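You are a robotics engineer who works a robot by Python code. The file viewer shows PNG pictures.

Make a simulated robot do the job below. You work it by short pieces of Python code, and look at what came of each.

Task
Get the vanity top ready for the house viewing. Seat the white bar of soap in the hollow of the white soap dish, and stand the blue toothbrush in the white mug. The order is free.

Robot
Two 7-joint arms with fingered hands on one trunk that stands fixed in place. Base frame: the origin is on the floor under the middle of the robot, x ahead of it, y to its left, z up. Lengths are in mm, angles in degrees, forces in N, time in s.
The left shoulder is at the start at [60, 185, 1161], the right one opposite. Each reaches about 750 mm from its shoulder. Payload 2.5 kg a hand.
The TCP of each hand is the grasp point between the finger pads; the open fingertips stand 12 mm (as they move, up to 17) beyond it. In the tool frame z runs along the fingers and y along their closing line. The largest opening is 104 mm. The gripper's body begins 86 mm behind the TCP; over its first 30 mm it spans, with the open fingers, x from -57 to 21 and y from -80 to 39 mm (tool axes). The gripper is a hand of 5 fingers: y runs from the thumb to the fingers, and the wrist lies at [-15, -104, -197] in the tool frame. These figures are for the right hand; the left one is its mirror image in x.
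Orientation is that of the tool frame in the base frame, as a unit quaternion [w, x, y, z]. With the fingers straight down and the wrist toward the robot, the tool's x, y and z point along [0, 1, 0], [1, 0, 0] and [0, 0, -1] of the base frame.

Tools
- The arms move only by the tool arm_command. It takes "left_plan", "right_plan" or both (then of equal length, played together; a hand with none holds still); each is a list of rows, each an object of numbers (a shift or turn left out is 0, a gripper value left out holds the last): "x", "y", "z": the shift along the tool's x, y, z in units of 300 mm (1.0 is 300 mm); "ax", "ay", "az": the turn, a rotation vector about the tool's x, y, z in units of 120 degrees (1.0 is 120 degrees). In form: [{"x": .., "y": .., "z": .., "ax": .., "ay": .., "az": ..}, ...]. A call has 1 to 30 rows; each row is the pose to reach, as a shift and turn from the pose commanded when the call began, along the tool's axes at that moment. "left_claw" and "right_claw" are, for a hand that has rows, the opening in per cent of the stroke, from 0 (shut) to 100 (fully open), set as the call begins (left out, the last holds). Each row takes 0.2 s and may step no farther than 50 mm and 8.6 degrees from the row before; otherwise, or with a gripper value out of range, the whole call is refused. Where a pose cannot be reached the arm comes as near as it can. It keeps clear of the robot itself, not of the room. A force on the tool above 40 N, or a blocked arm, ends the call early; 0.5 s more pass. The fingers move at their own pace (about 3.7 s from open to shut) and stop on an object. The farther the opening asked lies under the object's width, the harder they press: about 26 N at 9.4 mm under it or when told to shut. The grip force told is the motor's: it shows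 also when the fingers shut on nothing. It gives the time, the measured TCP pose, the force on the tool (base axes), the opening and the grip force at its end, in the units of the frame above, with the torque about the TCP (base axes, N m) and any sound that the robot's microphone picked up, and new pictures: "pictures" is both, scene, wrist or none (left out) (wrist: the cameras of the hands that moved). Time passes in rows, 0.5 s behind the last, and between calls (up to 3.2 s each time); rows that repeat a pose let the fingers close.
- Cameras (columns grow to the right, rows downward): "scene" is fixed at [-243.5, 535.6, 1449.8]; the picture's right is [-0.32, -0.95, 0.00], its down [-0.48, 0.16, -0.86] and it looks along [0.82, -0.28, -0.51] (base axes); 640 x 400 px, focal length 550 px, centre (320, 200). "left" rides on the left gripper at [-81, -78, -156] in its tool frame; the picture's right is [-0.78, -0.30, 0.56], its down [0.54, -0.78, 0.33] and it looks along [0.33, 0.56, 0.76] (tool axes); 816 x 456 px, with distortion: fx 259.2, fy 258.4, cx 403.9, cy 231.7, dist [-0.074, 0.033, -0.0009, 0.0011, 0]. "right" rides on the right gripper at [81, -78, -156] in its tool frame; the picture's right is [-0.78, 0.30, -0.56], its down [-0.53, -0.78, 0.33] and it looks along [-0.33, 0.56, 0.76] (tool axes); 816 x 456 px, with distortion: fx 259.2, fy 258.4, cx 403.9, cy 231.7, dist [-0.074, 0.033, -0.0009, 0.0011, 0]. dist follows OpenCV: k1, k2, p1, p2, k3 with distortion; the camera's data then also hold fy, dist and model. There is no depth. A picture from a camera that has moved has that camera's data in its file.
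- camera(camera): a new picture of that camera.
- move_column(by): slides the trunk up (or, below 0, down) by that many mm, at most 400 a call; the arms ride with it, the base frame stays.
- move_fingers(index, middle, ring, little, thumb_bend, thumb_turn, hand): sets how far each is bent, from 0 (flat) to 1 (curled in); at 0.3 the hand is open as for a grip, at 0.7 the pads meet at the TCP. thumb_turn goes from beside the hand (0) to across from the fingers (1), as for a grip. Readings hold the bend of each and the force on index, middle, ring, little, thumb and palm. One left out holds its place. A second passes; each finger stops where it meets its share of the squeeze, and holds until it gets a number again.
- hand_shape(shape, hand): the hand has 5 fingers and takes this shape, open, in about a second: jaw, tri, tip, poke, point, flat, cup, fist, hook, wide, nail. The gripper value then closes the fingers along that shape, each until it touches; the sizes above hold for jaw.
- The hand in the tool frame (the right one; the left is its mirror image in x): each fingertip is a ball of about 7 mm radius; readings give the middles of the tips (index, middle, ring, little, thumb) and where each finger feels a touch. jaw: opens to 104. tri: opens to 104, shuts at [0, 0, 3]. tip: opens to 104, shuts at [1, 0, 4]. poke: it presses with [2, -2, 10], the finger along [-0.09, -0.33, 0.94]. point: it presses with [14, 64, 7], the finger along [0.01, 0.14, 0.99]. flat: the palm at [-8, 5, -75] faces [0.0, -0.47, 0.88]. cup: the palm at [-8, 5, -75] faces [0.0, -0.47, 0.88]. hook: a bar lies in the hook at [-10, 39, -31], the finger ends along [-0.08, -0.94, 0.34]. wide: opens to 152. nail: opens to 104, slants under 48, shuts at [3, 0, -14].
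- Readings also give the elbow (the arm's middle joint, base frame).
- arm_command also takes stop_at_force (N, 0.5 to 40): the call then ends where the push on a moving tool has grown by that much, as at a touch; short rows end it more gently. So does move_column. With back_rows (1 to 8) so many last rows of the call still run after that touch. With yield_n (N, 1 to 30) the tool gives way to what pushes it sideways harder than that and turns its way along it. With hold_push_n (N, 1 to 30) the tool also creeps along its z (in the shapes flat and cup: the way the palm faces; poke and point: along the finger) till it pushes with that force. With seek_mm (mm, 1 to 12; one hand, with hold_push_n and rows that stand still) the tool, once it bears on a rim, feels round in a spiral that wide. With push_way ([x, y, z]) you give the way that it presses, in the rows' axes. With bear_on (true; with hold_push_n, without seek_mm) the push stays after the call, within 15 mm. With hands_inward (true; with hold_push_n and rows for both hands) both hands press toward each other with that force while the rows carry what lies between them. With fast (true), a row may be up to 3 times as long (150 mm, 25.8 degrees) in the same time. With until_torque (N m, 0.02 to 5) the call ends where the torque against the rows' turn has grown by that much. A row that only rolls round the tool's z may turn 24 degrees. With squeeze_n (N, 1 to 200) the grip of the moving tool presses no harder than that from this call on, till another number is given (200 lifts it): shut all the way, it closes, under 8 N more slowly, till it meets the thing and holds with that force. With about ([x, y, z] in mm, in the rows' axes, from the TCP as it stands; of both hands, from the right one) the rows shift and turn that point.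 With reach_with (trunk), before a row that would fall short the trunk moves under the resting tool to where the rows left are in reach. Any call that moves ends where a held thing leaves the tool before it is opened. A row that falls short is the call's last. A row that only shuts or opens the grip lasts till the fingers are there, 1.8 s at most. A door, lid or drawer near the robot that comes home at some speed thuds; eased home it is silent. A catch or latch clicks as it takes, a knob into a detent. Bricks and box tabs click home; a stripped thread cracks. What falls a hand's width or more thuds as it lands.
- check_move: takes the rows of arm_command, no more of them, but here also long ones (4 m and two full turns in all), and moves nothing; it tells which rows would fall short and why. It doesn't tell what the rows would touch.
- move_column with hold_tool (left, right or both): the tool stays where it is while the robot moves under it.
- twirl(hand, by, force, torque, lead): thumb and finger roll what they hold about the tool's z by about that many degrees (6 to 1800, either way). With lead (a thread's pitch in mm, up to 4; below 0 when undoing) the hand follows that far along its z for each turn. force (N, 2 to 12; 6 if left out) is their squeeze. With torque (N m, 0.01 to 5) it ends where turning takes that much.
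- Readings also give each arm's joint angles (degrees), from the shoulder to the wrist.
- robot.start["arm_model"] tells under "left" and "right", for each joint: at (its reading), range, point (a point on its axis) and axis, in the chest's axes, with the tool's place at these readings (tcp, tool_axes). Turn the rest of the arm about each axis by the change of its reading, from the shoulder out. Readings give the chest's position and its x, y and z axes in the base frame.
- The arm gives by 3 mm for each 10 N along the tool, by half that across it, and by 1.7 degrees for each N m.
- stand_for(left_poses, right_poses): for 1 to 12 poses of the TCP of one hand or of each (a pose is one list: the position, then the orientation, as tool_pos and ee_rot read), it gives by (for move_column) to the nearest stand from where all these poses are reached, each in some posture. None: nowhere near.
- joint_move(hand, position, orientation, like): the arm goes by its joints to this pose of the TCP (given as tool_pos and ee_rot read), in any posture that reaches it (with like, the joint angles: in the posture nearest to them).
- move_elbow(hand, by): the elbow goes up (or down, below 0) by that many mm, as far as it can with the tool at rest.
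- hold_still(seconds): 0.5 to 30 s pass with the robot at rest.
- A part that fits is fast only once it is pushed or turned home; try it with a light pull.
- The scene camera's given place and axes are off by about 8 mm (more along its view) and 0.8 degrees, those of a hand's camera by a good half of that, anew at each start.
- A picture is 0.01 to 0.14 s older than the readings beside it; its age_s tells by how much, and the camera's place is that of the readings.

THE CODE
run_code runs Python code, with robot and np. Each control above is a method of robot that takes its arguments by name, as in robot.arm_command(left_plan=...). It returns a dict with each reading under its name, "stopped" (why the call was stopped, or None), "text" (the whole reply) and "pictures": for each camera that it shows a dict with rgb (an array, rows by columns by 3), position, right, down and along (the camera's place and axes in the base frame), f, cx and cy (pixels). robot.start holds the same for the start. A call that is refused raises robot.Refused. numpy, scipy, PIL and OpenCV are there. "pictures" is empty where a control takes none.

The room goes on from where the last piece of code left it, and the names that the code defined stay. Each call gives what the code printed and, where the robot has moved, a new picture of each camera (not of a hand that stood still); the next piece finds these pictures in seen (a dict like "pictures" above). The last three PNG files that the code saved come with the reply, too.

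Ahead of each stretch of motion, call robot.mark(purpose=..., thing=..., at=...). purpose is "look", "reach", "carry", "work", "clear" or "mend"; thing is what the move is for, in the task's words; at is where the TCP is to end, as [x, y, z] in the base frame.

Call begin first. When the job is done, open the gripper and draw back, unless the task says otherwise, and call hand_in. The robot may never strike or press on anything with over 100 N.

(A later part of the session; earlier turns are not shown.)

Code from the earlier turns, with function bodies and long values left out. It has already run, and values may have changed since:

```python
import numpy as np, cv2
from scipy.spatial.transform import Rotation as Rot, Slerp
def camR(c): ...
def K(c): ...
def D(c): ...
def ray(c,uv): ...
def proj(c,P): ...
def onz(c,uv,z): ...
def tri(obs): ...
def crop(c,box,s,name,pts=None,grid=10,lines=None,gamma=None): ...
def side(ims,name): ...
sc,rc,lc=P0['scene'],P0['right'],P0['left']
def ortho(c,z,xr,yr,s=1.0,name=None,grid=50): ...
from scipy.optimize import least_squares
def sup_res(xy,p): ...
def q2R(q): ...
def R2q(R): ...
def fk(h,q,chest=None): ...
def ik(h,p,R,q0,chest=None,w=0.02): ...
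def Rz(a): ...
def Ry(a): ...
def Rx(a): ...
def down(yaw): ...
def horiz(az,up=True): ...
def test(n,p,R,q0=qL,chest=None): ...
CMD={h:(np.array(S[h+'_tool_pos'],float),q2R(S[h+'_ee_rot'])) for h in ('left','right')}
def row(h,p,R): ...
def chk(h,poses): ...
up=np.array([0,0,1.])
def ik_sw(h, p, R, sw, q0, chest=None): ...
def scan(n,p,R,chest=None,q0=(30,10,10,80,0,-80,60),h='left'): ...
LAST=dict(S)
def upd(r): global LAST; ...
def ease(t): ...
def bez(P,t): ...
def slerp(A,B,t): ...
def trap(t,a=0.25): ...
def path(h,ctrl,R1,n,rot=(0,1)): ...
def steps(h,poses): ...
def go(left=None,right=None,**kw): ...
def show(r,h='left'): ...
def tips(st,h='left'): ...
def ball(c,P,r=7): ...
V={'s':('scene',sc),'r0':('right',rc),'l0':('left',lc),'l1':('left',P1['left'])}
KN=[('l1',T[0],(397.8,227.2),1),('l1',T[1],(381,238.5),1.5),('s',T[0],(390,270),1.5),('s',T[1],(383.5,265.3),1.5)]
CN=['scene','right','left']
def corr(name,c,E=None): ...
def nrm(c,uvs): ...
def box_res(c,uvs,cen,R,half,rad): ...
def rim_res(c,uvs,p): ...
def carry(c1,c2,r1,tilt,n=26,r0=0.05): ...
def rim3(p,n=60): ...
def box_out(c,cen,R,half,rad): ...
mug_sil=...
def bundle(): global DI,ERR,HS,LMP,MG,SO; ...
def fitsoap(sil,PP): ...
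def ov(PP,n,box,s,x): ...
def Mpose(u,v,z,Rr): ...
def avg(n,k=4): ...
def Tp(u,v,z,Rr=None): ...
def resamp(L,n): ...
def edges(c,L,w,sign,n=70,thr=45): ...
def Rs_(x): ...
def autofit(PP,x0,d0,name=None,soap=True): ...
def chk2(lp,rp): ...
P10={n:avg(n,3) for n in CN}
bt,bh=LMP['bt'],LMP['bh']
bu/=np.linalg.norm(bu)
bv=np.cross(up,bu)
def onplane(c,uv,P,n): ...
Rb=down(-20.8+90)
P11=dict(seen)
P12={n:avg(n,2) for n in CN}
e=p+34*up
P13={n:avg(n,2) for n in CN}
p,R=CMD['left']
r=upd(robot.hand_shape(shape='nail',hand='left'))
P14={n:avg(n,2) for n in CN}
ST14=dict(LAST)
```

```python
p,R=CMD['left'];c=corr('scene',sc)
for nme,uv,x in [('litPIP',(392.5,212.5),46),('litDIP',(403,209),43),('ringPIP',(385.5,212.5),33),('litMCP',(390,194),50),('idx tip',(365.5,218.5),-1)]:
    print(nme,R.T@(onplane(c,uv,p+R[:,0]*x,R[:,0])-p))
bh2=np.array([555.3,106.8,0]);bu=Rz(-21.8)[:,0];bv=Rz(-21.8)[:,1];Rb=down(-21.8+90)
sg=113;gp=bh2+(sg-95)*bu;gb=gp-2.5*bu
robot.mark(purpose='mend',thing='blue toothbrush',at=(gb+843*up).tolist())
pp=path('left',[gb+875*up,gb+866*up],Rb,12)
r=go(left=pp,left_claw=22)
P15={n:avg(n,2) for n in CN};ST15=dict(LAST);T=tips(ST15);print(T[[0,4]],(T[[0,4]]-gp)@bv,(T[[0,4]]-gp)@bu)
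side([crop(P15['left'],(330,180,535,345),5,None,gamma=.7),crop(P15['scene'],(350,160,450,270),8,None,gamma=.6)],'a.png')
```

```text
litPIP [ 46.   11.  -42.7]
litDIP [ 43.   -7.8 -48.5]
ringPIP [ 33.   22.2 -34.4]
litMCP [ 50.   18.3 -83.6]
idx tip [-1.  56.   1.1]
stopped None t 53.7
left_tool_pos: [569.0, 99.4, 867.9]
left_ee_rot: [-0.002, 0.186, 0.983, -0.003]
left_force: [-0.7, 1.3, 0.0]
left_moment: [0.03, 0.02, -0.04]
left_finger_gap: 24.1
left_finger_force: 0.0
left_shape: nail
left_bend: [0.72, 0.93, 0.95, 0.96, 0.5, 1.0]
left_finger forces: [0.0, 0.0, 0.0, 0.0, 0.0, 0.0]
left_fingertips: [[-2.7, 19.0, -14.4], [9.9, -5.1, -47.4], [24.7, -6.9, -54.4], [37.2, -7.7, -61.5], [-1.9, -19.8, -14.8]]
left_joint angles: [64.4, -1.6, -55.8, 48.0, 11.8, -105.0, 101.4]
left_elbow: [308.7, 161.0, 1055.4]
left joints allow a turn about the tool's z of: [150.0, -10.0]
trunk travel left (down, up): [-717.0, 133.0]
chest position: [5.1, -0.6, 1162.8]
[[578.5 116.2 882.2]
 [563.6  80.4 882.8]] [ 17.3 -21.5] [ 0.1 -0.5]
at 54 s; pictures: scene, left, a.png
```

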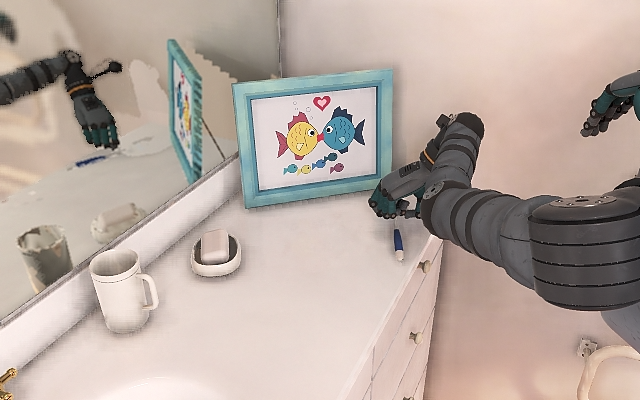

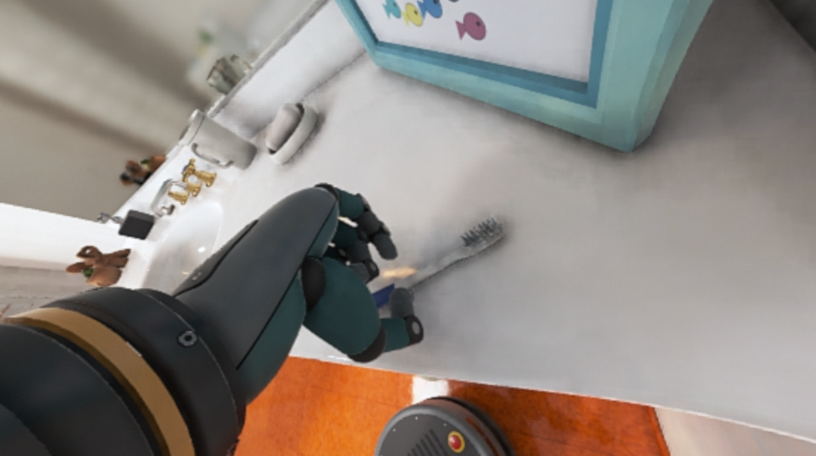

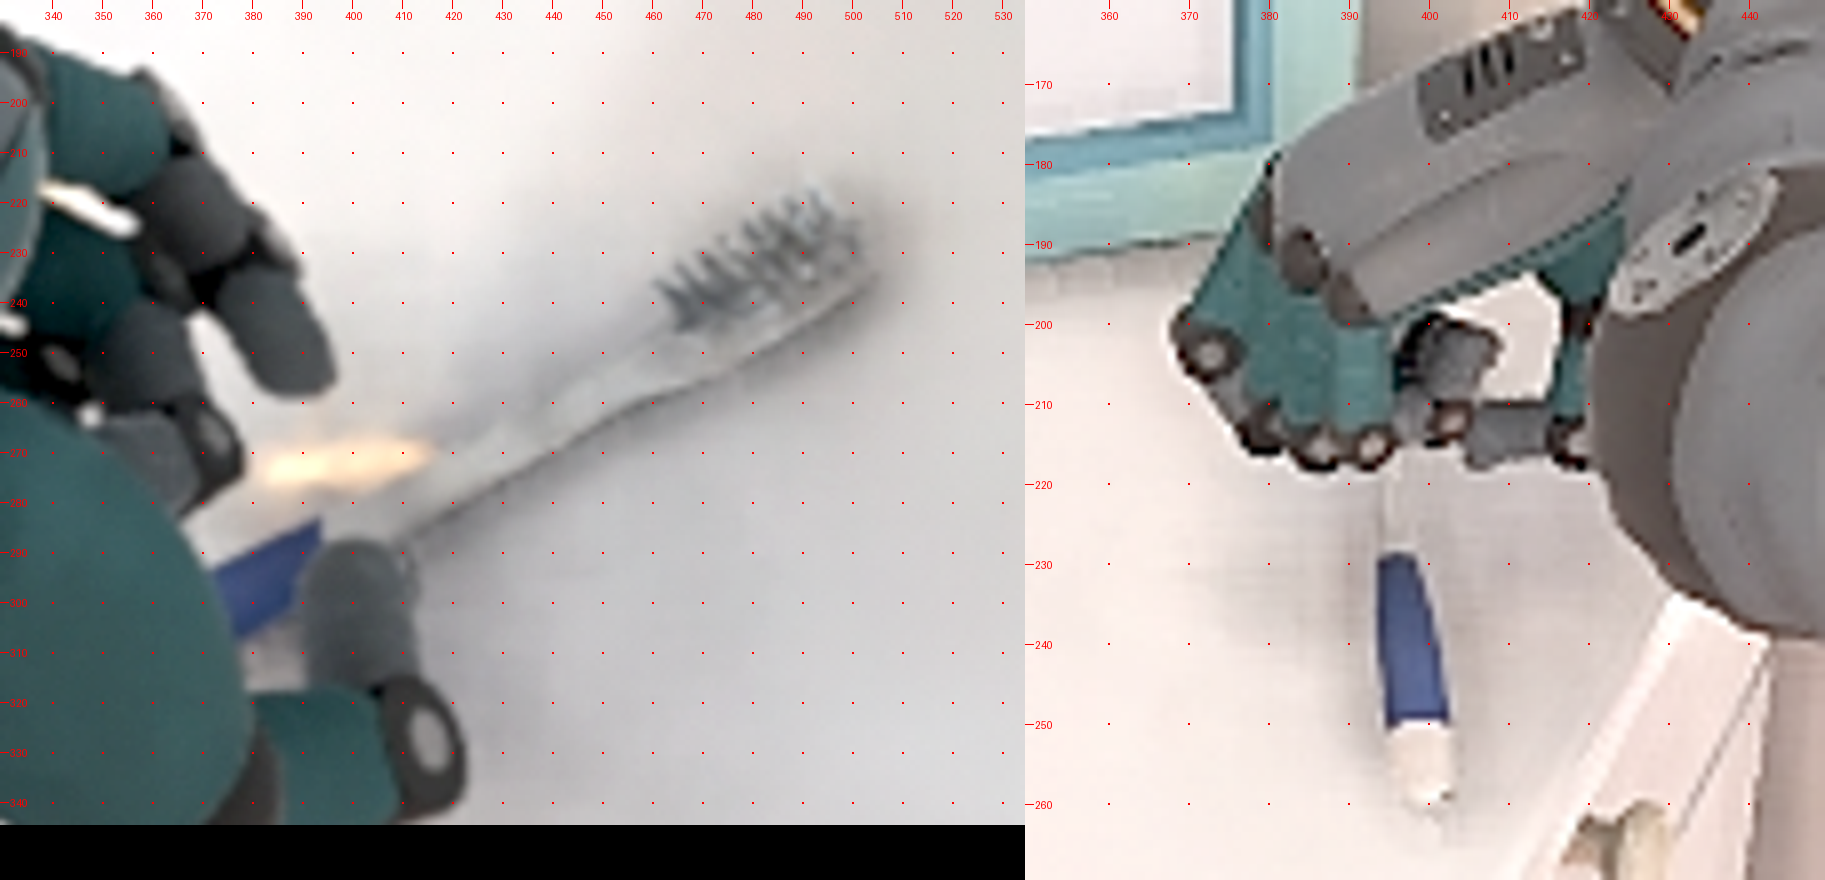

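```python
p,R=CMD['left']
zs=[863,858.5,854.5,851.5,849,847,845.5,844,842.5,841,839.5,838]
pp=[(np.r_[(p+(gb-p)*min(1,(i+1)/3))[:2],z],slerp(R,Rb,min(1,(i+1)/3))) for i,z in enumerate(zs)]
tx=chk('left',pp);print(tx[:80])
if tx.startswith('every'):
    r=go(left=pp,stop_at_force=3)
    p,R=CMD['left'];T=tips(LAST);off=((T[0]+T[4])/2-gp)@bv;print('off',off)
    if r['stopped'] and p[2]<847.5:
        r=go(left=[(p-0.8*off*bv,R)]*9,left_claw=0,squeeze_n=6,hold_push_n=3)
P16={n:avg(n,2) for n in CN};ST16=dict(LAST)
side([crop(P16['left'],(330,170,535,345),5,None,gamma=.7),crop(P16['scene'],(350,170,450,275),8,None,gamma=.6)],'a.png')
```

```text
every row is in reach
left fingertips at the last pose, as now bent (base frame)
stopped stopped in row 12 (left hand): the force on the tool changed by as much as was asked; the commanded pose now lies on the row's line, as far along as the tool got t 56.6
left_tool_pos: [570.4, 101.2, 843.7]
left_ee_rot: [0.002, 0.19, 0.982, 0.003]
left_force: [0.6, 0.3, 2.3]
left_moment: [0.01, -0.02, 0.0]
left_finger_gap: 22.6
left_finger_force: 0.1
left_shape: nail
left_bend: [0.72, 0.93, 0.95, 0.96, 0.5, 1.0]
left_finger forces: [1.4, 0.0, 0.0, 0.1, 0.3, 0.1]
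left_fingertips: [[-2.1, 17.7, -14.4], [9.9, -5.1, -47.4], [24.7, -6.9, -54.4], [37.2, -7.7, -61.5], [-2.8, -19.1, -14.8]]
left_touch: [[-6.3, 13.7, -7.0], -, -, -, [-1.8, -18.2, -6.6]]
left_joint angles: [65.2, -1.1, -64.1, 44.6, 18.5, -99.9, 105.4]
left_elbow: [308.0, 160.4, 1058.5]
left joints allow a turn about the tool's z of: [150.0, -10.0]
trunk travel left (down, up): [-717.0, 133.0]
chest position: [4.9, -0.6, 1162.4]
stopped in row 12 (left hand): the force on the tool changed by as much as was asked; the commanded pose now lies on the row's line, as far along as the tool got
off -0.39319063980469254
stopped None t 59.6
left_tool_pos: [570.4, 101.5, 843.8]
left_ee_rot: [0.003, 0.189, 0.982, 0.003]
left_force: [-0.3, 1.2, 2.4]
left_mean force: [0.3, 0.53, 3.43]
left_moment: [0.04, -0.04, 0.01]
left_finger_gap: 4.4
left_finger_force: 6.2
left_shape: nail
left_bend: [0.75, 1.0, 1.0, 1.0, 0.5, 1.0]
left_finger forces: [8.6, 0.0, 0.0, 0.0, 5.1, 0.0]
left_fingertips: [[-4.0, 8.1, -12.9], [8.5, -3.0, -59.6], [25.0, -3.8, -64.8], [36.8, -5.7, -71.0], [-3.4, -12.5, -15.7]]
left_touch: [[-2.8, 5.4, -9.1], -, -, -, [-1.9, -6.7, -13.1]]
left_joint angles: [65.2, -1.1, -64.1, 44.5, 18.4, -99.9, 105.4]
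left_elbow: [308.0, 160.4, 1058.5]
left joints allow a turn about the tool's z of: [150.0, -10.0]
trunk travel left (down, up): [-717.0, 133.0]
chest position: [4.8, -0.5, 1162.4]
at 60 s; pictures: scene, left, a.png
```

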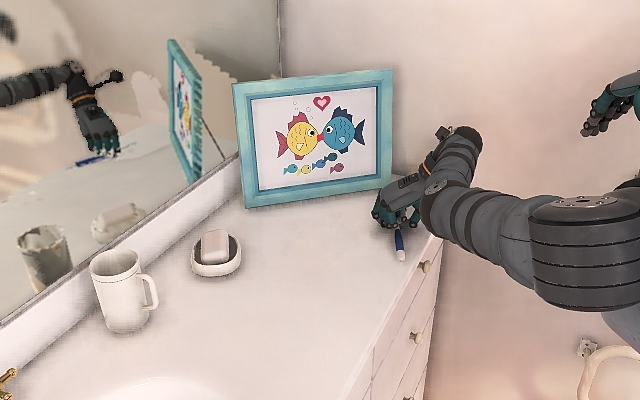

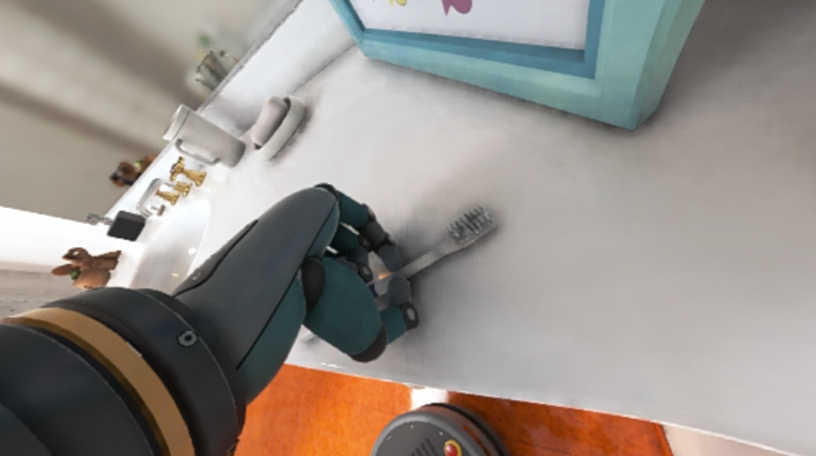

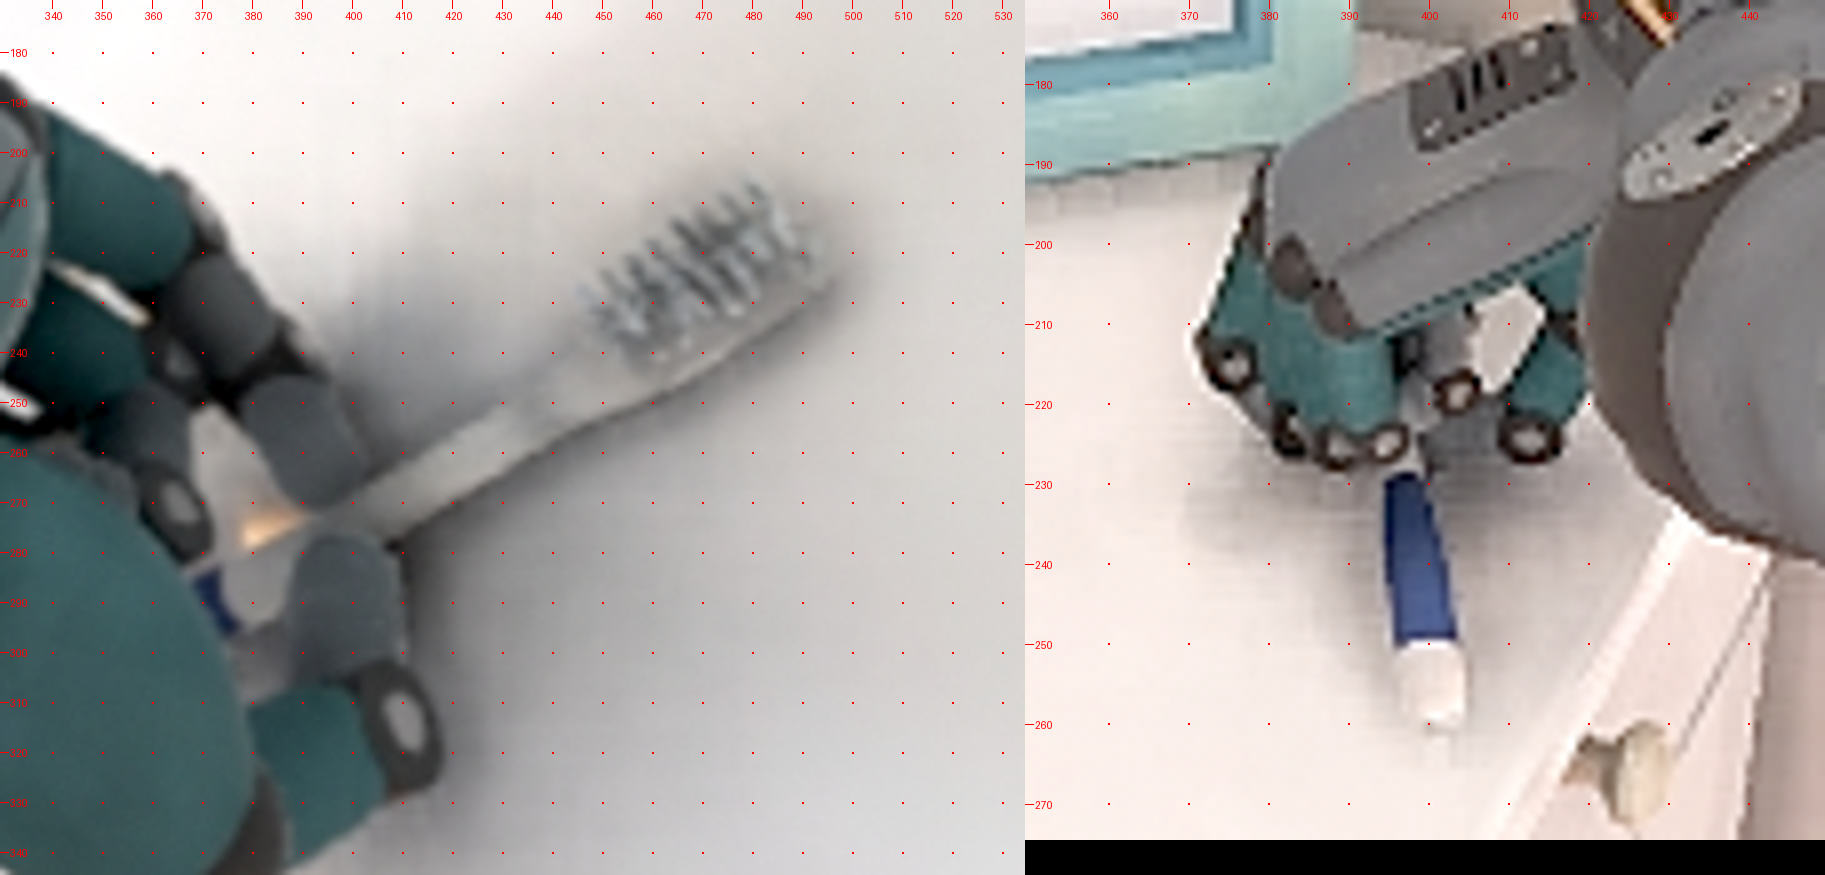

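```python
p,R=CMD['left'];e=p+32*up
robot.mark(purpose='carry',thing='blue toothbrush',at=e.tolist())
r=go(left=[(p+d*up,R) for d in (2,6,12,19,26,32)])
P17={n:avg(n,2) for n in CN};ST17=dict(LAST)
side([crop(P17['left'],(280,185,535,365),4,None,gamma=.8),crop(P17['right'],(180,80,320,160),6,None,gamma=.8)],'a.png')
crop(P17['scene'],(350,160,450,275),8,'b.png',gamma=.6)
```

```text
stopped None t 61.2
left_tool_pos: [572.0, 102.7, 874.4]
left_ee_rot: [0.002, 0.19, 0.982, 0.002]
left_force: [-0.2, -0.7, -1.0]
left_moment: [0.0, 0.0, -0.03]
left_finger_gap: 4.6
left_finger_force: 6.0
left_shape: nail
left_bend: [0.75, 1.0, 1.0, 1.0, 0.5, 1.0]
left_finger forces: [5.4, 0.0, 0.0, 0.0, 5.1, 0.1]
left_fingertips: [[-3.9, 7.3, -14.5], [8.5, -3.0, -59.6], [25.0, -3.8, -64.8], [36.8, -5.7, -71.0], [-3.5, -13.7, -14.6]]
left_touch: [[-1.1, 1.9, -9.3], -, -, -, [-2.6, -7.6, -11.3]]
left_joint angles: [67.4, 0.4, -62.5, 49.3, 19.0, -105.0, 104.0]
left_elbow: [310.4, 167.5, 1064.9]
left joints allow a turn about the tool's z of: [150.0, -10.0]
trunk travel left (down, up): [-717.0, 133.0]
chest position: [5.1, -0.5, 1162.4]
at 61 s; pictures: scene, left, a.png, b.png
```

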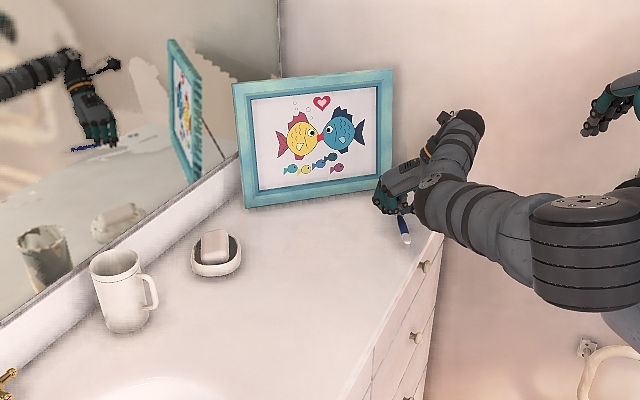

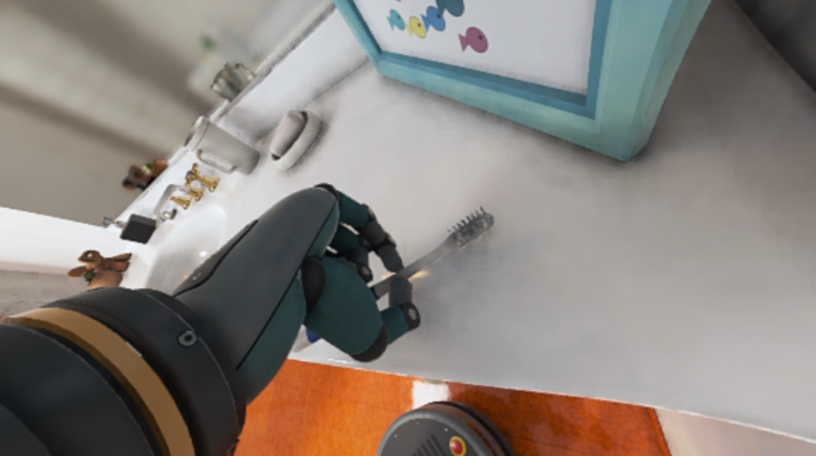

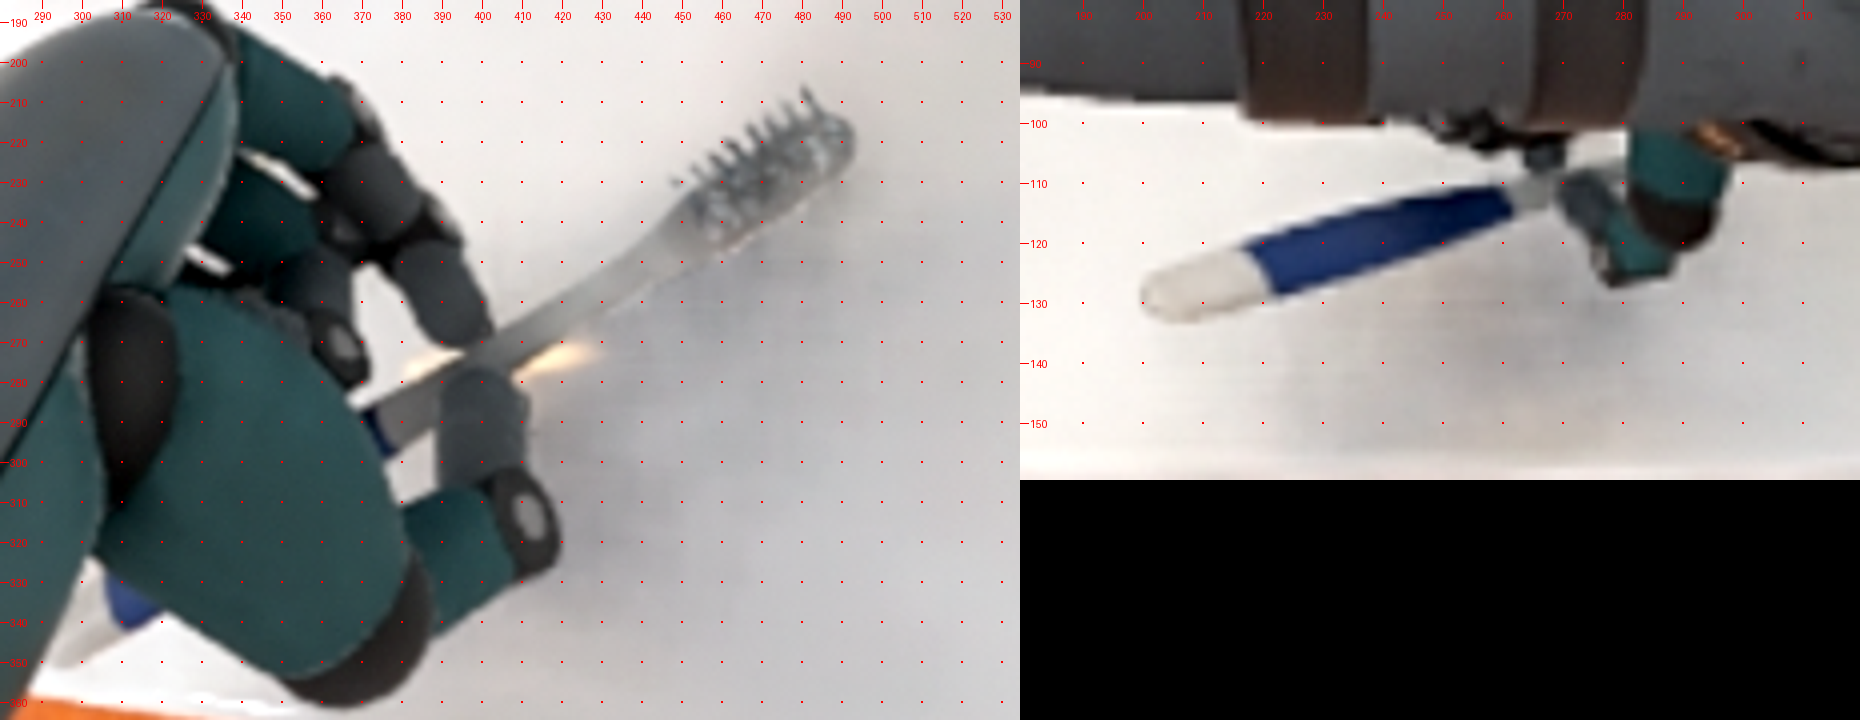

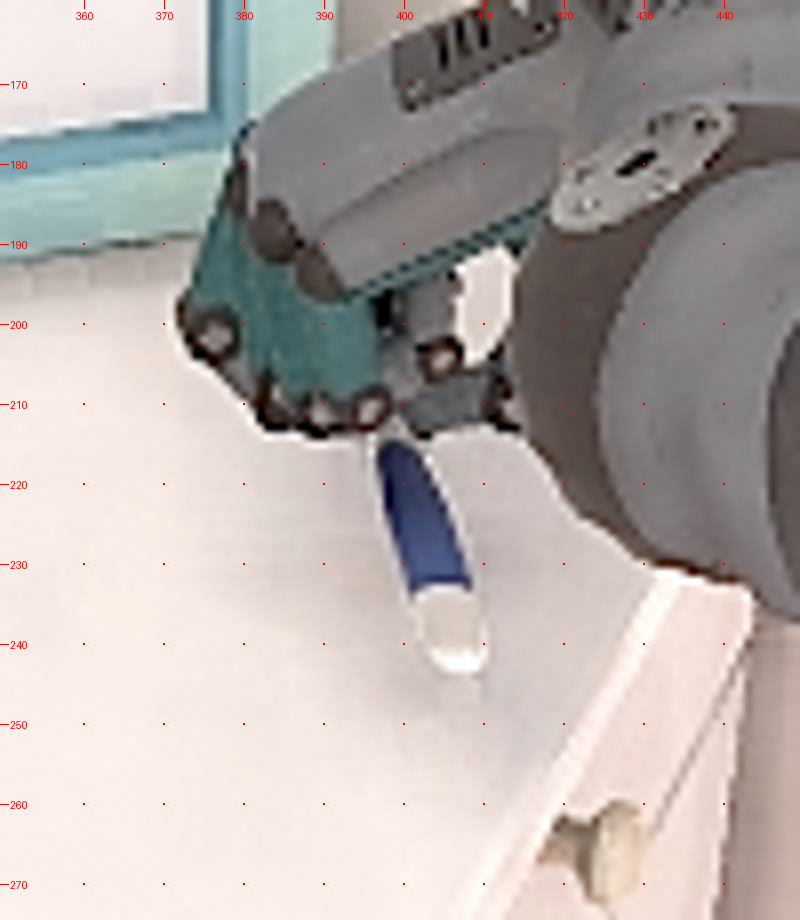

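```python
C={n:corr(n,P17[n]) for n in CN};p,R=CMD['left']
ob={'tail':{'left':(293,350),'right':(200,129.7),'scene':(407,242.7)},'bt':{'left':(309,334.5),'right':(219,124.6),'scene':(404.6,233.2)},'bh':{'left':(373.5,292.7),'right':(260.5,112.8),'scene':(398.8,215)}}
BT={}
for k,o in ob.items():
    Q,e=tri([(C[n],uv) for n,uv in o.items()]);BT[k]=R.T@(Q-p);print(k,BT[k],np.array(e))
ax_t=(BT['tail']-BT['bh']);ax_t/=np.linalg.norm(ax_t);print(ax_t*100)
pin_t=BT['bh']-19*ax_t;print('pinch',pin_t,'head px',proj(C['left'],p+R@(BT['tail']-188*ax_t)))
def align(Rh,a_t,want):
    a=Rh@a_t;v=np.cross(a,want);return Rot.from_rotvec(v/np.linalg.norm(v)*np.arctan2(np.linalg.norm(v),a@want)).as_matrix()@Rh
mug=np.array([MG[0],MG[1],0])
Rm=align(horiz(5),ax_t,-up);print(Rm*100)
pm=mug+[-10,0,990]-Rm@BT['tail'];print(pm)
pp=path('left',[p+[-15,40,90],pm+[10,-260,30],pm+[0,-60,15],pm],Rm,24,rot=(0.08,0.9));print(steps('left',pp))
print(chk('left',pp+[(pm-60*up,Rm),(pm+[-10,0,-135],Rm),(pm+[-90,-10,-125],Rm)]))
q=np.array(LAST['left_joint angles'])
for a,b in pp[::2]+[pp[-1],(pm+[-10,0,-135],Rm)]:
    q,e=ik('left',a,b,q);print(a,'tail',a+b@BT['tail'],'cam',a+b@[-81,-78,-156],q,fk('left',q)[2][[3,5]].ravel())
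```

```text
tail [113.6 -13.  -20.7] [2.3 1.9 0.5]
bt [ 87.8 -11.3 -22.4] [0.7 0.5 1.1]
bh [ 19.6  -7.1 -17.5] [1.1 0.7 1.4]
[99.7 -6.3 -3.3]
pinch [  0.6  -5.9 -16.9] head px [[486.2 213. ]]
[[  2.8  -8.8  99.6]
 [  6.6  99.4   8.6]
 [-99.7   6.3   3.3]]
[ 484.7  614.8 1104.8]
(np.float64(41.47625957268542), np.float64(5.614228352327018))
every row is in reach
left fingertips at the last pose, as now bent (base frame): [[380.0, 610.0, 982.0], [337.0, 597.0, 968.0], [331.0, 597.0, 951.0], [326.0, 595.0, 939.0], [381.0, 590.0, 980.0]]
[571.7 103.5 876.1] tail [461.4 133.7 896.3] cam [ 617.     0.4 1032. ] [  68.2   -0.2  -62.4   47.1   19.2 -104.1  103.1] [ 313.8  165.8 1067.9  517.8   11.5 1072.8]
[569.  111.1 890.2] tail [458.2 141.  908.2] cam [ 611.8    8.5 1047.1] [  68.     2.9  -61.8   53.5   19.3 -107.3  103.7] [ 314.2  180.8 1067.1  511.7   19.4 1086. ]
[561.8 133.9 921. ] tail [448.9 161.  923.5] cam [ 585.7   34.8 1084. ] [  65.5   12.1  -60.    72.5   17.4 -112.9  109.1] [ 307.4  224.1 1057.7  481.1   43.5 1109. ]
[548.7 181.3 967.7] tail [436.4 204.  948.1] cam [ 544.5   86.3 1134.8] [  70.6   28.5  -67.4   93.5   26.4 -114.   122.4] [ 294.5  296.9 1085.1  436.8   91.4 1139.3]
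[ 533.5  244.2 1014.2] tail [426.3 262.1 973.1] cam [ 500.9  152.3 1180. ] [  69.2   43.6  -62.6  109.5   24.7 -112.4  125.9] [ 257.2  357.8 1094.3  394.2  153.3 1163.8]
[ 518.7  315.3 1053.9] tail [420.7 328.2 992.9] cam [ 458.4  225.4 1212.9] [  66.1   60.6  -57.3  119.3   24.3 -103.1  129.6] [ 198.6  411.4 1109.8  356.7  221.9 1176.8]
[ 505.9  389.3 1084. ] tail [ 420.9  397.2 1005.1] cam [ 419.6  300.2 1230.9] [ 62.2  78.6 -55.5 122.3  23.9 -85.7 137.6] [ 126.3  445.9 1137.3  326.8  292.  1176.3]
[ 495.9  461.1 1102.9] tail [ 427.2  464.2 1009.2] cam [ 386.3  371.5 1233.1] [ 59.5  92.6 -59.8 118.8  17.9 -65.9 151.3] [  69.1  454.9 1165.8  306.   358.7 1162.2]
[ 489.2  525.8 1111.1] tail [ 439.6  524.3 1006. ] cam [ 360.   434.4 1220.5] [ 59.9  98.4 -68.4 110.6   4.  -51.4 171. ] [  45.3  454.2 1176.4  295.2  417.2 1136.1]
[ 485.7  576.6 1110.7] tail [456.9 571.3 998.3] cam [ 341.5  482.4 1196.3] [ 145.5  105.4 -145.5  100.3  -10.3  -42.   171. ] [  38.9  447.7 1100.2  294.3  461.1 1101.7]
[ 484.8  603.4 1107.2] tail [467.8 596.2 992.5] cam [ 334.4  507.2 1178.7] [ 150.9  110.4 -146.    95.5  -13.1  -34.6  171. ] [  33.5  441.3 1078.3  284.6  487.1 1093.6]
[ 484.7  613.7 1105.1] tail [468.4 606.4 990.3] cam [ 334.   517.4 1175.8] [ 151.6  110.7 -146.    93.1  -13.2  -32.3  171. ] [  33.9  440.9 1077.1  283.   497.  1092. ]
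[ 484.7  614.8 1104.8] tail [468.4 607.5 990. ] cam [ 334.   518.5 1175.5] [ 151.6  110.7 -146.    92.9  -13.2  -32.   171. ] [  34.   440.9 1077.2  282.9  498.  1091.8]
[474.7 614.8 969.8] tail [458.4 607.5 855. ] cam [ 324.   518.5 1040.5] [ 169.   142.4 -146.    83.8  -27.2   -9.6  151.6] [ 36.5 357.9 953.2 250.2 498.2 960.8]
at 61 s; pictures: scene
```

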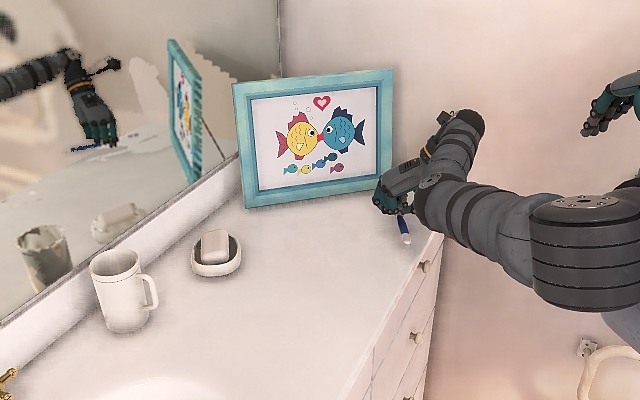

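```python
p,R=CMD['left']
pp=path('left',[p+[-15,45,70],pm+[15,-250,15],pm+[0,-60,12],pm],Rm,26,rot=(0.08,0.9))
tx=chk('left',pp+[(pm-60*up,Rm),(pm+[-10,0,-135],Rm),(pm+[-90,-10,-125],Rm)]);print(steps('left',pp),tx[:60],min((a+b@BT['tail'])[2] for a,b in pp))
if tx.startswith('every'):
    robot.mark(purpose='carry',thing='blue toothbrush',at=pm.tolist())
    r=go(left=pp)
    P18={n:avg(n,2) for n in ('left','scene')};ST18=dict(LAST)
    p,R=CMD['left'];mr=rim3([MG[0],MG[1],0,MG[3],MG[3],2,MG[2]]);B=np.array([p+R@BT[k] for k in ('tail','bt','bh')])
    cl,cs_=corr('left',P18['left']),corr('scene',P18['scene']);print(proj(cl,B),proj(cs_,B))
    side([crop(cl,(220,185,520,420),4,None,lines=[proj(cl,mr)],pts=proj(cl,B),grid=20),crop(cs_,(50,100,170,340),4,None,lines=[proj(cs_,mr)],pts=proj(cs_,B),grid=20)],'a.png')
```

```text
(np.float64(38.44504602696245), np.float64(5.182364632917257)) every row is in reach
left fingertips at the last pose, as n 895.7548344186025
stopped None t 68.1
left_tool_pos: [484.2, 613.2, 1105.0]
left_ee_rot: [0.717, -0.01, 0.695, 0.053]
left_force: [-0.7, 0.4, -0.9]
left_moment: [0.0, -0.02, -0.04]
left_finger_gap: 5.1
left_finger_force: 6.4
left_shape: nail
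left_bend: [0.75, 1.0, 1.0, 1.0, 0.5, 1.0]
left_finger forces: [5.5, 0.1, 0.1, 0.0, 5.2, 0.1]
left_fingertips: [[-3.9, 7.3, -14.5], [8.5, -3.0, -59.6], [25.0, -3.8, -64.8], [36.8, -5.7, -71.0], [-3.5, -13.7, -14.6]]
left_touch: [[-0.1, 1.4, -10.5], -, -, -, [-2.5, -8.1, -10.8]]
left_joint angles: [14.7, 32.8, 41.5, 91.0, 13.5, -29.8, 90.3]
left_elbow: [128.7, 341.2, 952.0]
left joints allow a turn about the tool's z of: [90.0, -140.0]
trunk travel left (down, up): [-717.0, 133.0]
chest position: [3.0, 1.3, 1162.5]
[[290.  350.7]
 [307.3 337. ]
 [372.7 294.8]] [[112.1 251.7]
 [108.4 237.8]
 [ 97.4 194.8]]
at 68 s; pictures: scene, left, a.png
```

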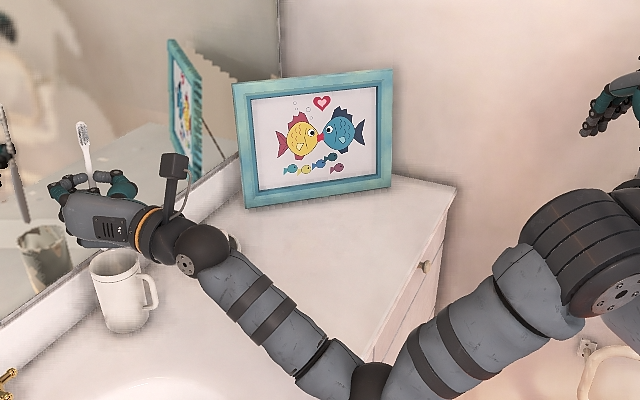

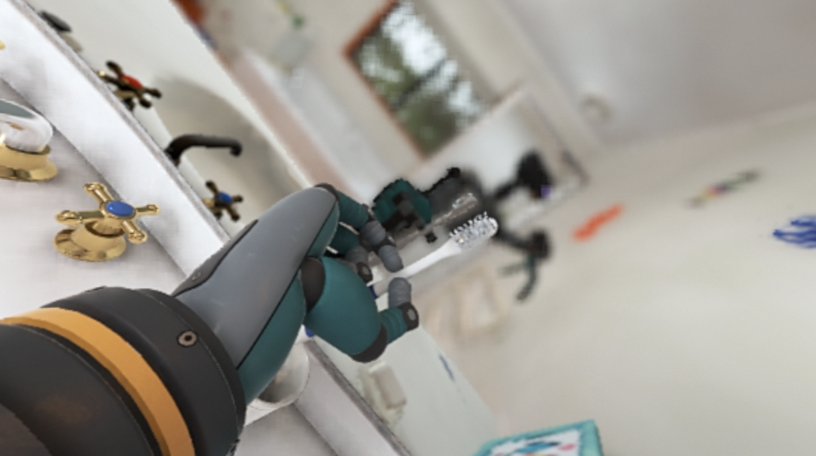

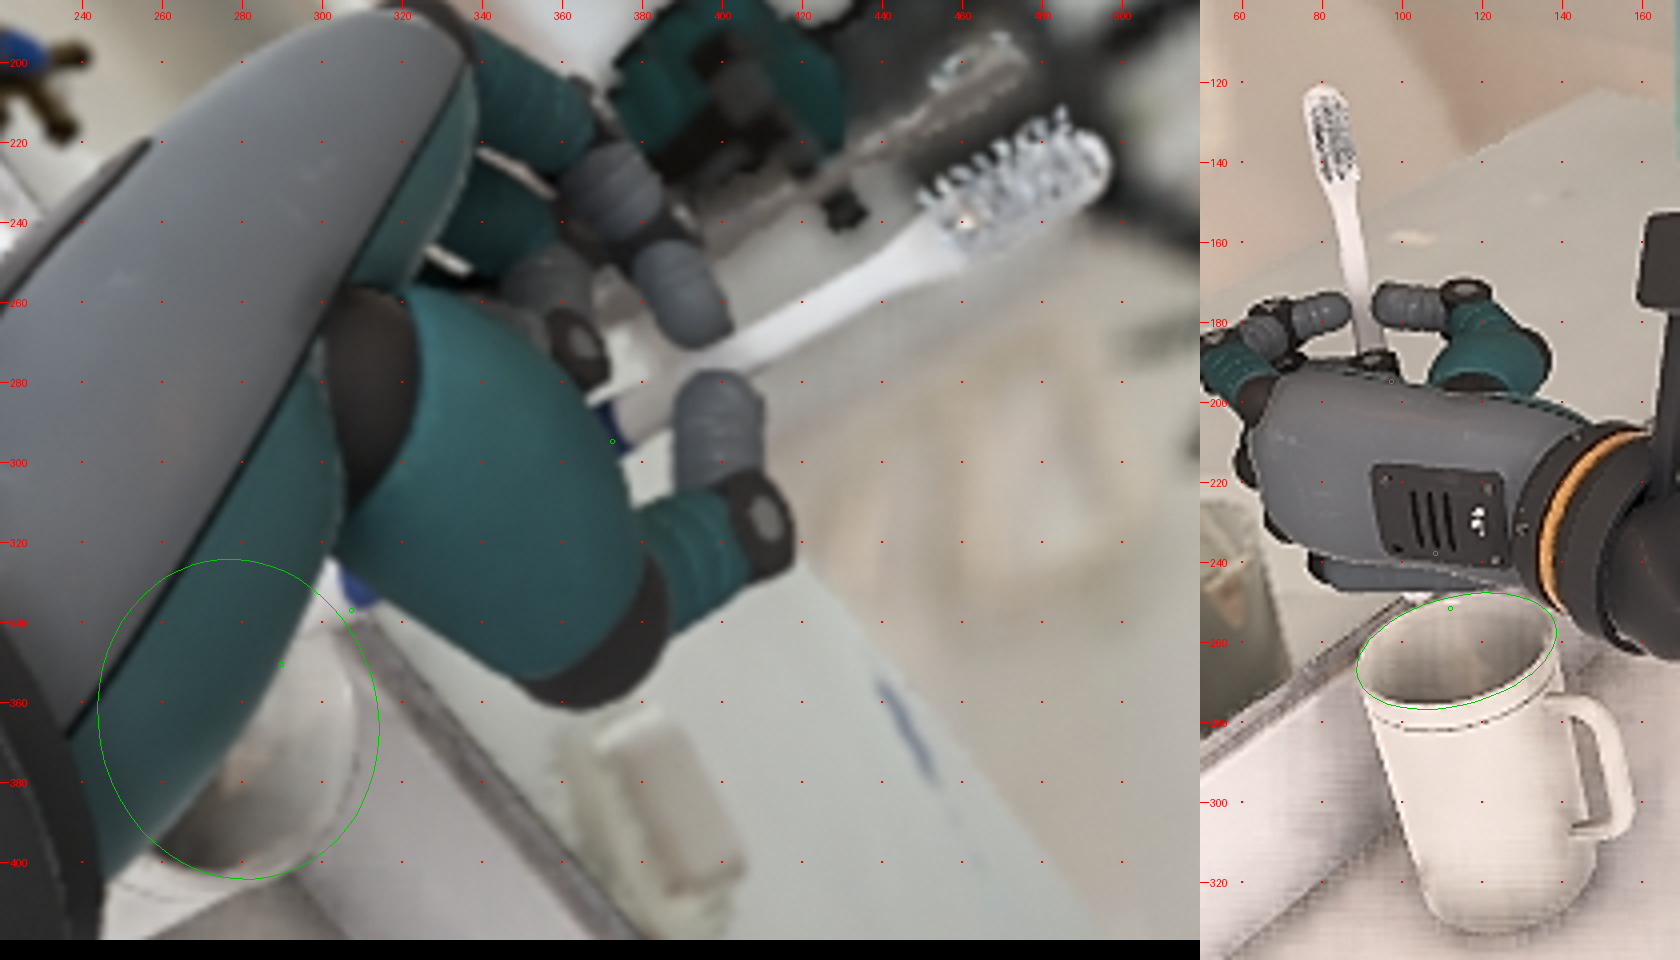

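```python
side([crop(cl,(240,315,330,415),8,None,gamma=1.5),crop(cs_,(65,115,125,195),8,None),crop(cs_,(90,235,130,265),10,None,gamma=1.5)],'a.png')
T=tips(ST18);print(proj(cs_,T[[0,4]]),proj(cl,T[[0,4]]))
hd,e=tri([(cl,(496,223)),(cs_,(79.5,121))]);print('head',hd,e,R.T@(hd-p))
nk,e=tri([(cl,(440,254)),(cs_,(86,151))]);print('neck',nk,e,R.T@(nk-p))
```

```text
[[ 82.8 180.1]
 [ 99.9 177.9]] [[394.5 262.5]
 [402.8 288.9]]
head [ 485.2  607.9 1182.3] [1.7027082533463913, 1.7027082533469124] [-77.4  -0.8   3.1]
neck [ 478.9  608.3 1141.7] [2.7693462262975173, 2.7693462262975954] [-37.   -2.2  -4.4]
at 68 s; pictures: a.png
```

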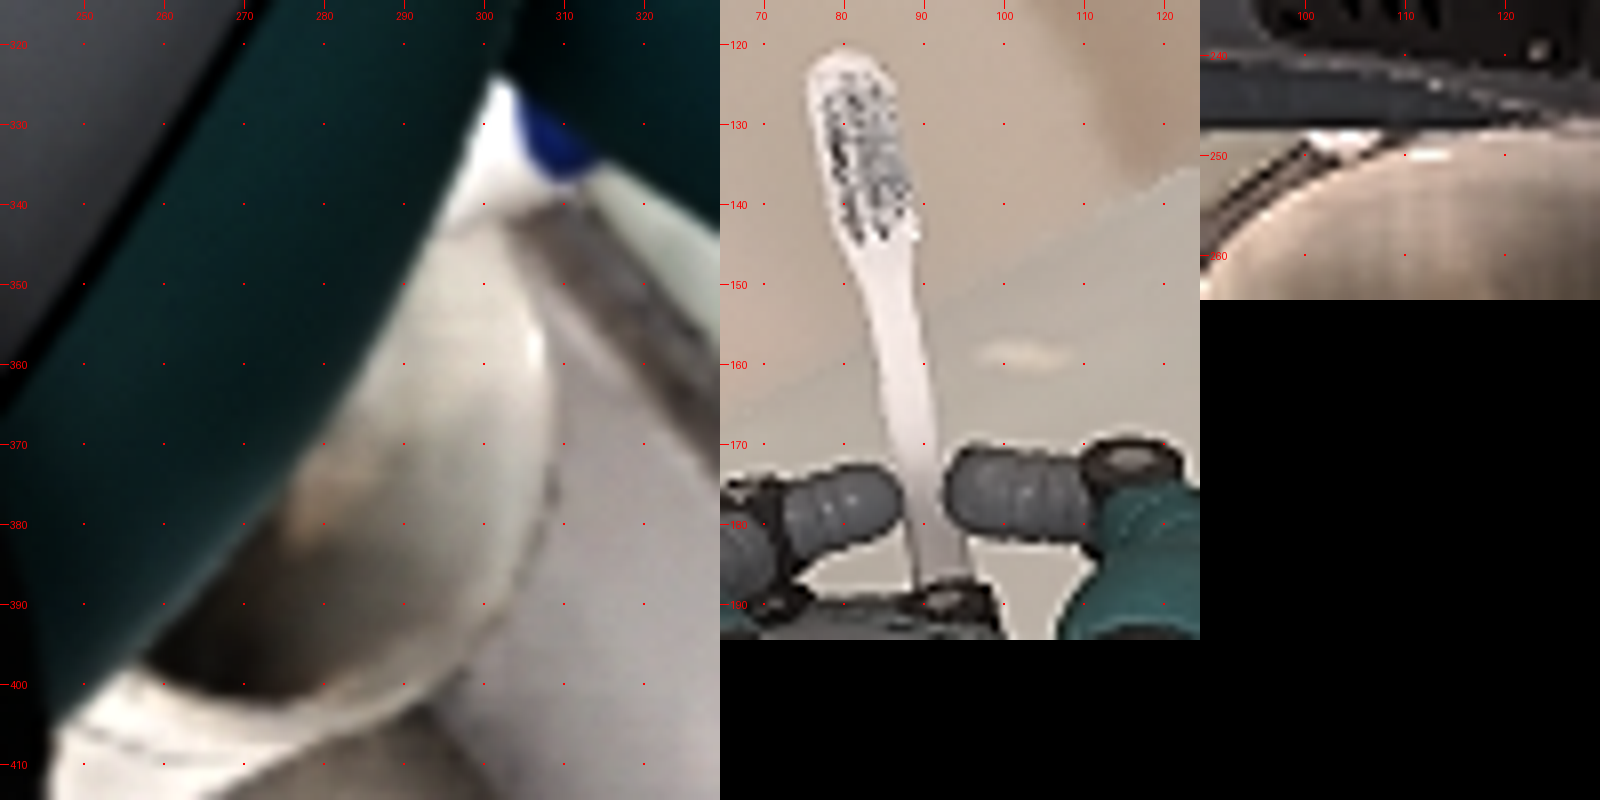

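```python
V['l18']=('left',P18['left'])
mug_sil['l18']=[(303.5,346),(307.5,356),(309,366),(308,376),(304.5,387),(299,396),(291,402.5),(281,405.7),(268,405),(256,400)]
KN+= [('s',T[0],(82.7,177),.5),('s',T[4],(97.5,175.7),.5),('l18',T[0],(394,263.5),.7),('l18',T[4],(398.5,287.5),1)]
bundle()
cl,cs_=corr('left',P18['left']),corr('scene',P18['scene'])
for z in (961,965):
    xy=np.array([onz(cl,u,z)[:2] for u in mug_sil['l18']]);r_=least_squares(lambda q:np.hypot(*(xy-q[:2]).T)-q[2],[*xy.mean(0),35]);print(z,r_.x)
hd,e=tri([(cl,(496,223)),(cs_,(79.5,121))]);print('head',hd,e,R.T@(hd-p))
pin=p+R@np.array([-1.5,-3.3,-10.7]);print('pinch',pin,proj(cs_,pin),proj(cl,pin))
d=(pin-hd)/np.linalg.norm(pin-hd);print('tail by line',hd+188*d,proj(cs_,hd+188*d))
def f(a):
    d=np.array([a[0],a[1],-1]);d/=np.linalg.norm(d);o=pin+[a[2],a[3],a[4]]
    return np.r_[proj(cs_,o+111*d)[0]-(104.3,249),proj(cl,o+87*d)[0]-(307,330.5),proj(cl,o+18*d)[0]-(374.5,291.5),proj(cl,o-76*d)[0]-(496,223),proj(cs_,o-76*d)[0]-(79.5,121),a[2:]/1.5]
r_=least_squares(f,np.zeros(5));a=r_.x;d=np.array([a[0],a[1],-1]);d/=np.linalg.norm(d);pin=pin+a[2:];tail=pin+113*d
print(r_.fun,pin,tail,R.T@(pin-p),R.T@(tail-p))
```

```text
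[[-0.25 -7.7  11.89 -0.45  0.1   0.69]
 [ 2.2   0.35 -6.77 -0.05 -0.18  0.46]
 [ 2.67  0.98 -2.15 -0.29 -0.15  0.46]] 
soap [382.31 254.02 862.97  10.99  36.73  24.03  14.34  11.84] [0.47 0.4  1.08 0.69 0.39 0.39 0.69 1.05] 
dish [588.89 446.81 -15.8   45.85  37.81   2.54 872.67] [0.6  0.46 1.61 0.47 0.43 0.12 0.86] 
mug [478.35 607.71 961.85  34.77] [0.61 0.59 0.51 0.27] 
held [590.4  447.88 917.44 -17.33] [0.58 0.54 0.96 1.1 ] 
rms 0.624637628096612 2.3377579874909036
{'estop': array([161.3,  49.3, 227.9]), 'green': array([161.9, -39. , 231. ]), 'bh': array([556.5, 107.9, 854.9]), 'bt': array([491.6, 132.6, 854.6]), '_tail': array([467.8, 141.2, 853.7])}
961 [479.2 607.4  34.3]
965 [476.6 605.7  33.6]
head [ 484.1  606.8 1180.7] [0.04748057338080254, 0.04748057338083441] [-76.   -1.9   1.9]
pinch [ 473.8  608.9 1105.9] [[ 90.9 176.7]] [[397.  276.8]]
tail by line [458.5 612.  994.6] [[106.3 251.9]]
[ 2.2  0.5 -0.1 -1.4  1.6 -0.9 -0.7 -0.2  1.3  0.9  0.4 -0.7 -0.8] [ 474.4  607.9 1104.8] [464.5 611.8 992.3] [ -0.4  -4.4 -10.3] [111.8  -6.3 -23.5]
at 68 s; pictures: none, as the robot has not moved
```

```python
FK={}
for nme,a,b in [('midDIP',(365,271),(92.5,189.5)),('midPIP',(365,240),(70,190)),('thumbIP',(411.5,315),(115.5,171.5))]:
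    Q,e=tri([(cl,a),(cs_,b)]);FK[nme]=R.T@(Q-p);print(nme,FK[nme],np.array(e))
p17,R17=np.array(ST17['left_tool_pos']),q2R(ST17['left_ee_rot'])
for nme,uv,x in [('litPIP',(395.7,210.7),46),('litDIP',(404.5,204),44),('ringPIP',(389.5,211),33)]:
    FK[nme]=R17.T@(onplane(cs_,uv,p17+R17[:,0]*x,R17[:,0])-p17);print(nme,FK[nme])
pin_t=R.T@(pin-p);tail_t=R.T@(tail-p);mug=np.array([MG[0],MG[1],0])
Rf=Ry(-7)@R
pinf=mug+[-21,3,976];pf=pinf-Rf@pin_t
print('pf',pf,'tail',pf+Rf@tail_t-mug,'wrist',pf+Rf@[15,-104,-197])
FK['midM']=(FK['midDIP']+FK['midPIP'])/2
for k,v in FK.items():
    Q=pf+Rf@v;print(k,round(np.linalg.norm((Q-mug)[:2])-34.8,1),round(Q[2]-MG[2],1),round(np.degrees(np.arctan2(*(Q-mug)[1::-1]))))
scan('final',pf,Rf,q0=LAST['left_joint angles'])
```

```text
midDIP [  3.2  -2.3 -37.9] [0.4 0.4]
midPIP [  2.4  24.1 -30.8] [0. 0.]
thumbIP [ -6.8 -34.2 -16.9] [0.5 0.5]
litPIP [ 46.    3.8 -40.3]
litDIP [ 44.  -11.4 -53.8]
ringPIP [ 33.   13.7 -31.2]
pf [467.1 616.  977.4] tail [-17.    6.9 863.1] wrist [285.5 496.2 927.1]
midDIP 13.2 6.5 177
midPIP 17.9 9.6 146
thumbIP 2.9 18.0 -133
litPIP 11.0 -35.9 166
litDIP 21.9 -36.7 -175
ringPIP 9.0 -21.2 151
midM 13.7 8.0 160
final
   0 [ 14.7  19.4  51.5  71.6 105.6 -11.8 -11. ] 0.0 450 [135.3 288.7 921.5]
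   30 [ 2.2 32.  32.1 71.6 65.6  9.2 52.4] 0.0 450 [ 85.3 336.7 937.3]
   60 [-6.2 47.7 12.7 71.6 97.8 27.  44.1] 0.0 450 [ 60.  387.2 980.3]
   90 [ -6.3  64.7 -12.   71.6 114.9  44.2  52.7] 0.0 450 [  66.   426.6 1038.9]
   120 [ 29.   78.  -70.7  71.6 131.3  59.2  65.1] 0.0 450 [ 101.7  444.5 1097.5]
   150 [  84.4   71.2 -147.    70.2  147.6   70.1   78.9] 5.5 450 [ 154.7  436.6 1133.4]
at 68 s; pictures: none, as the robot has not moved
```

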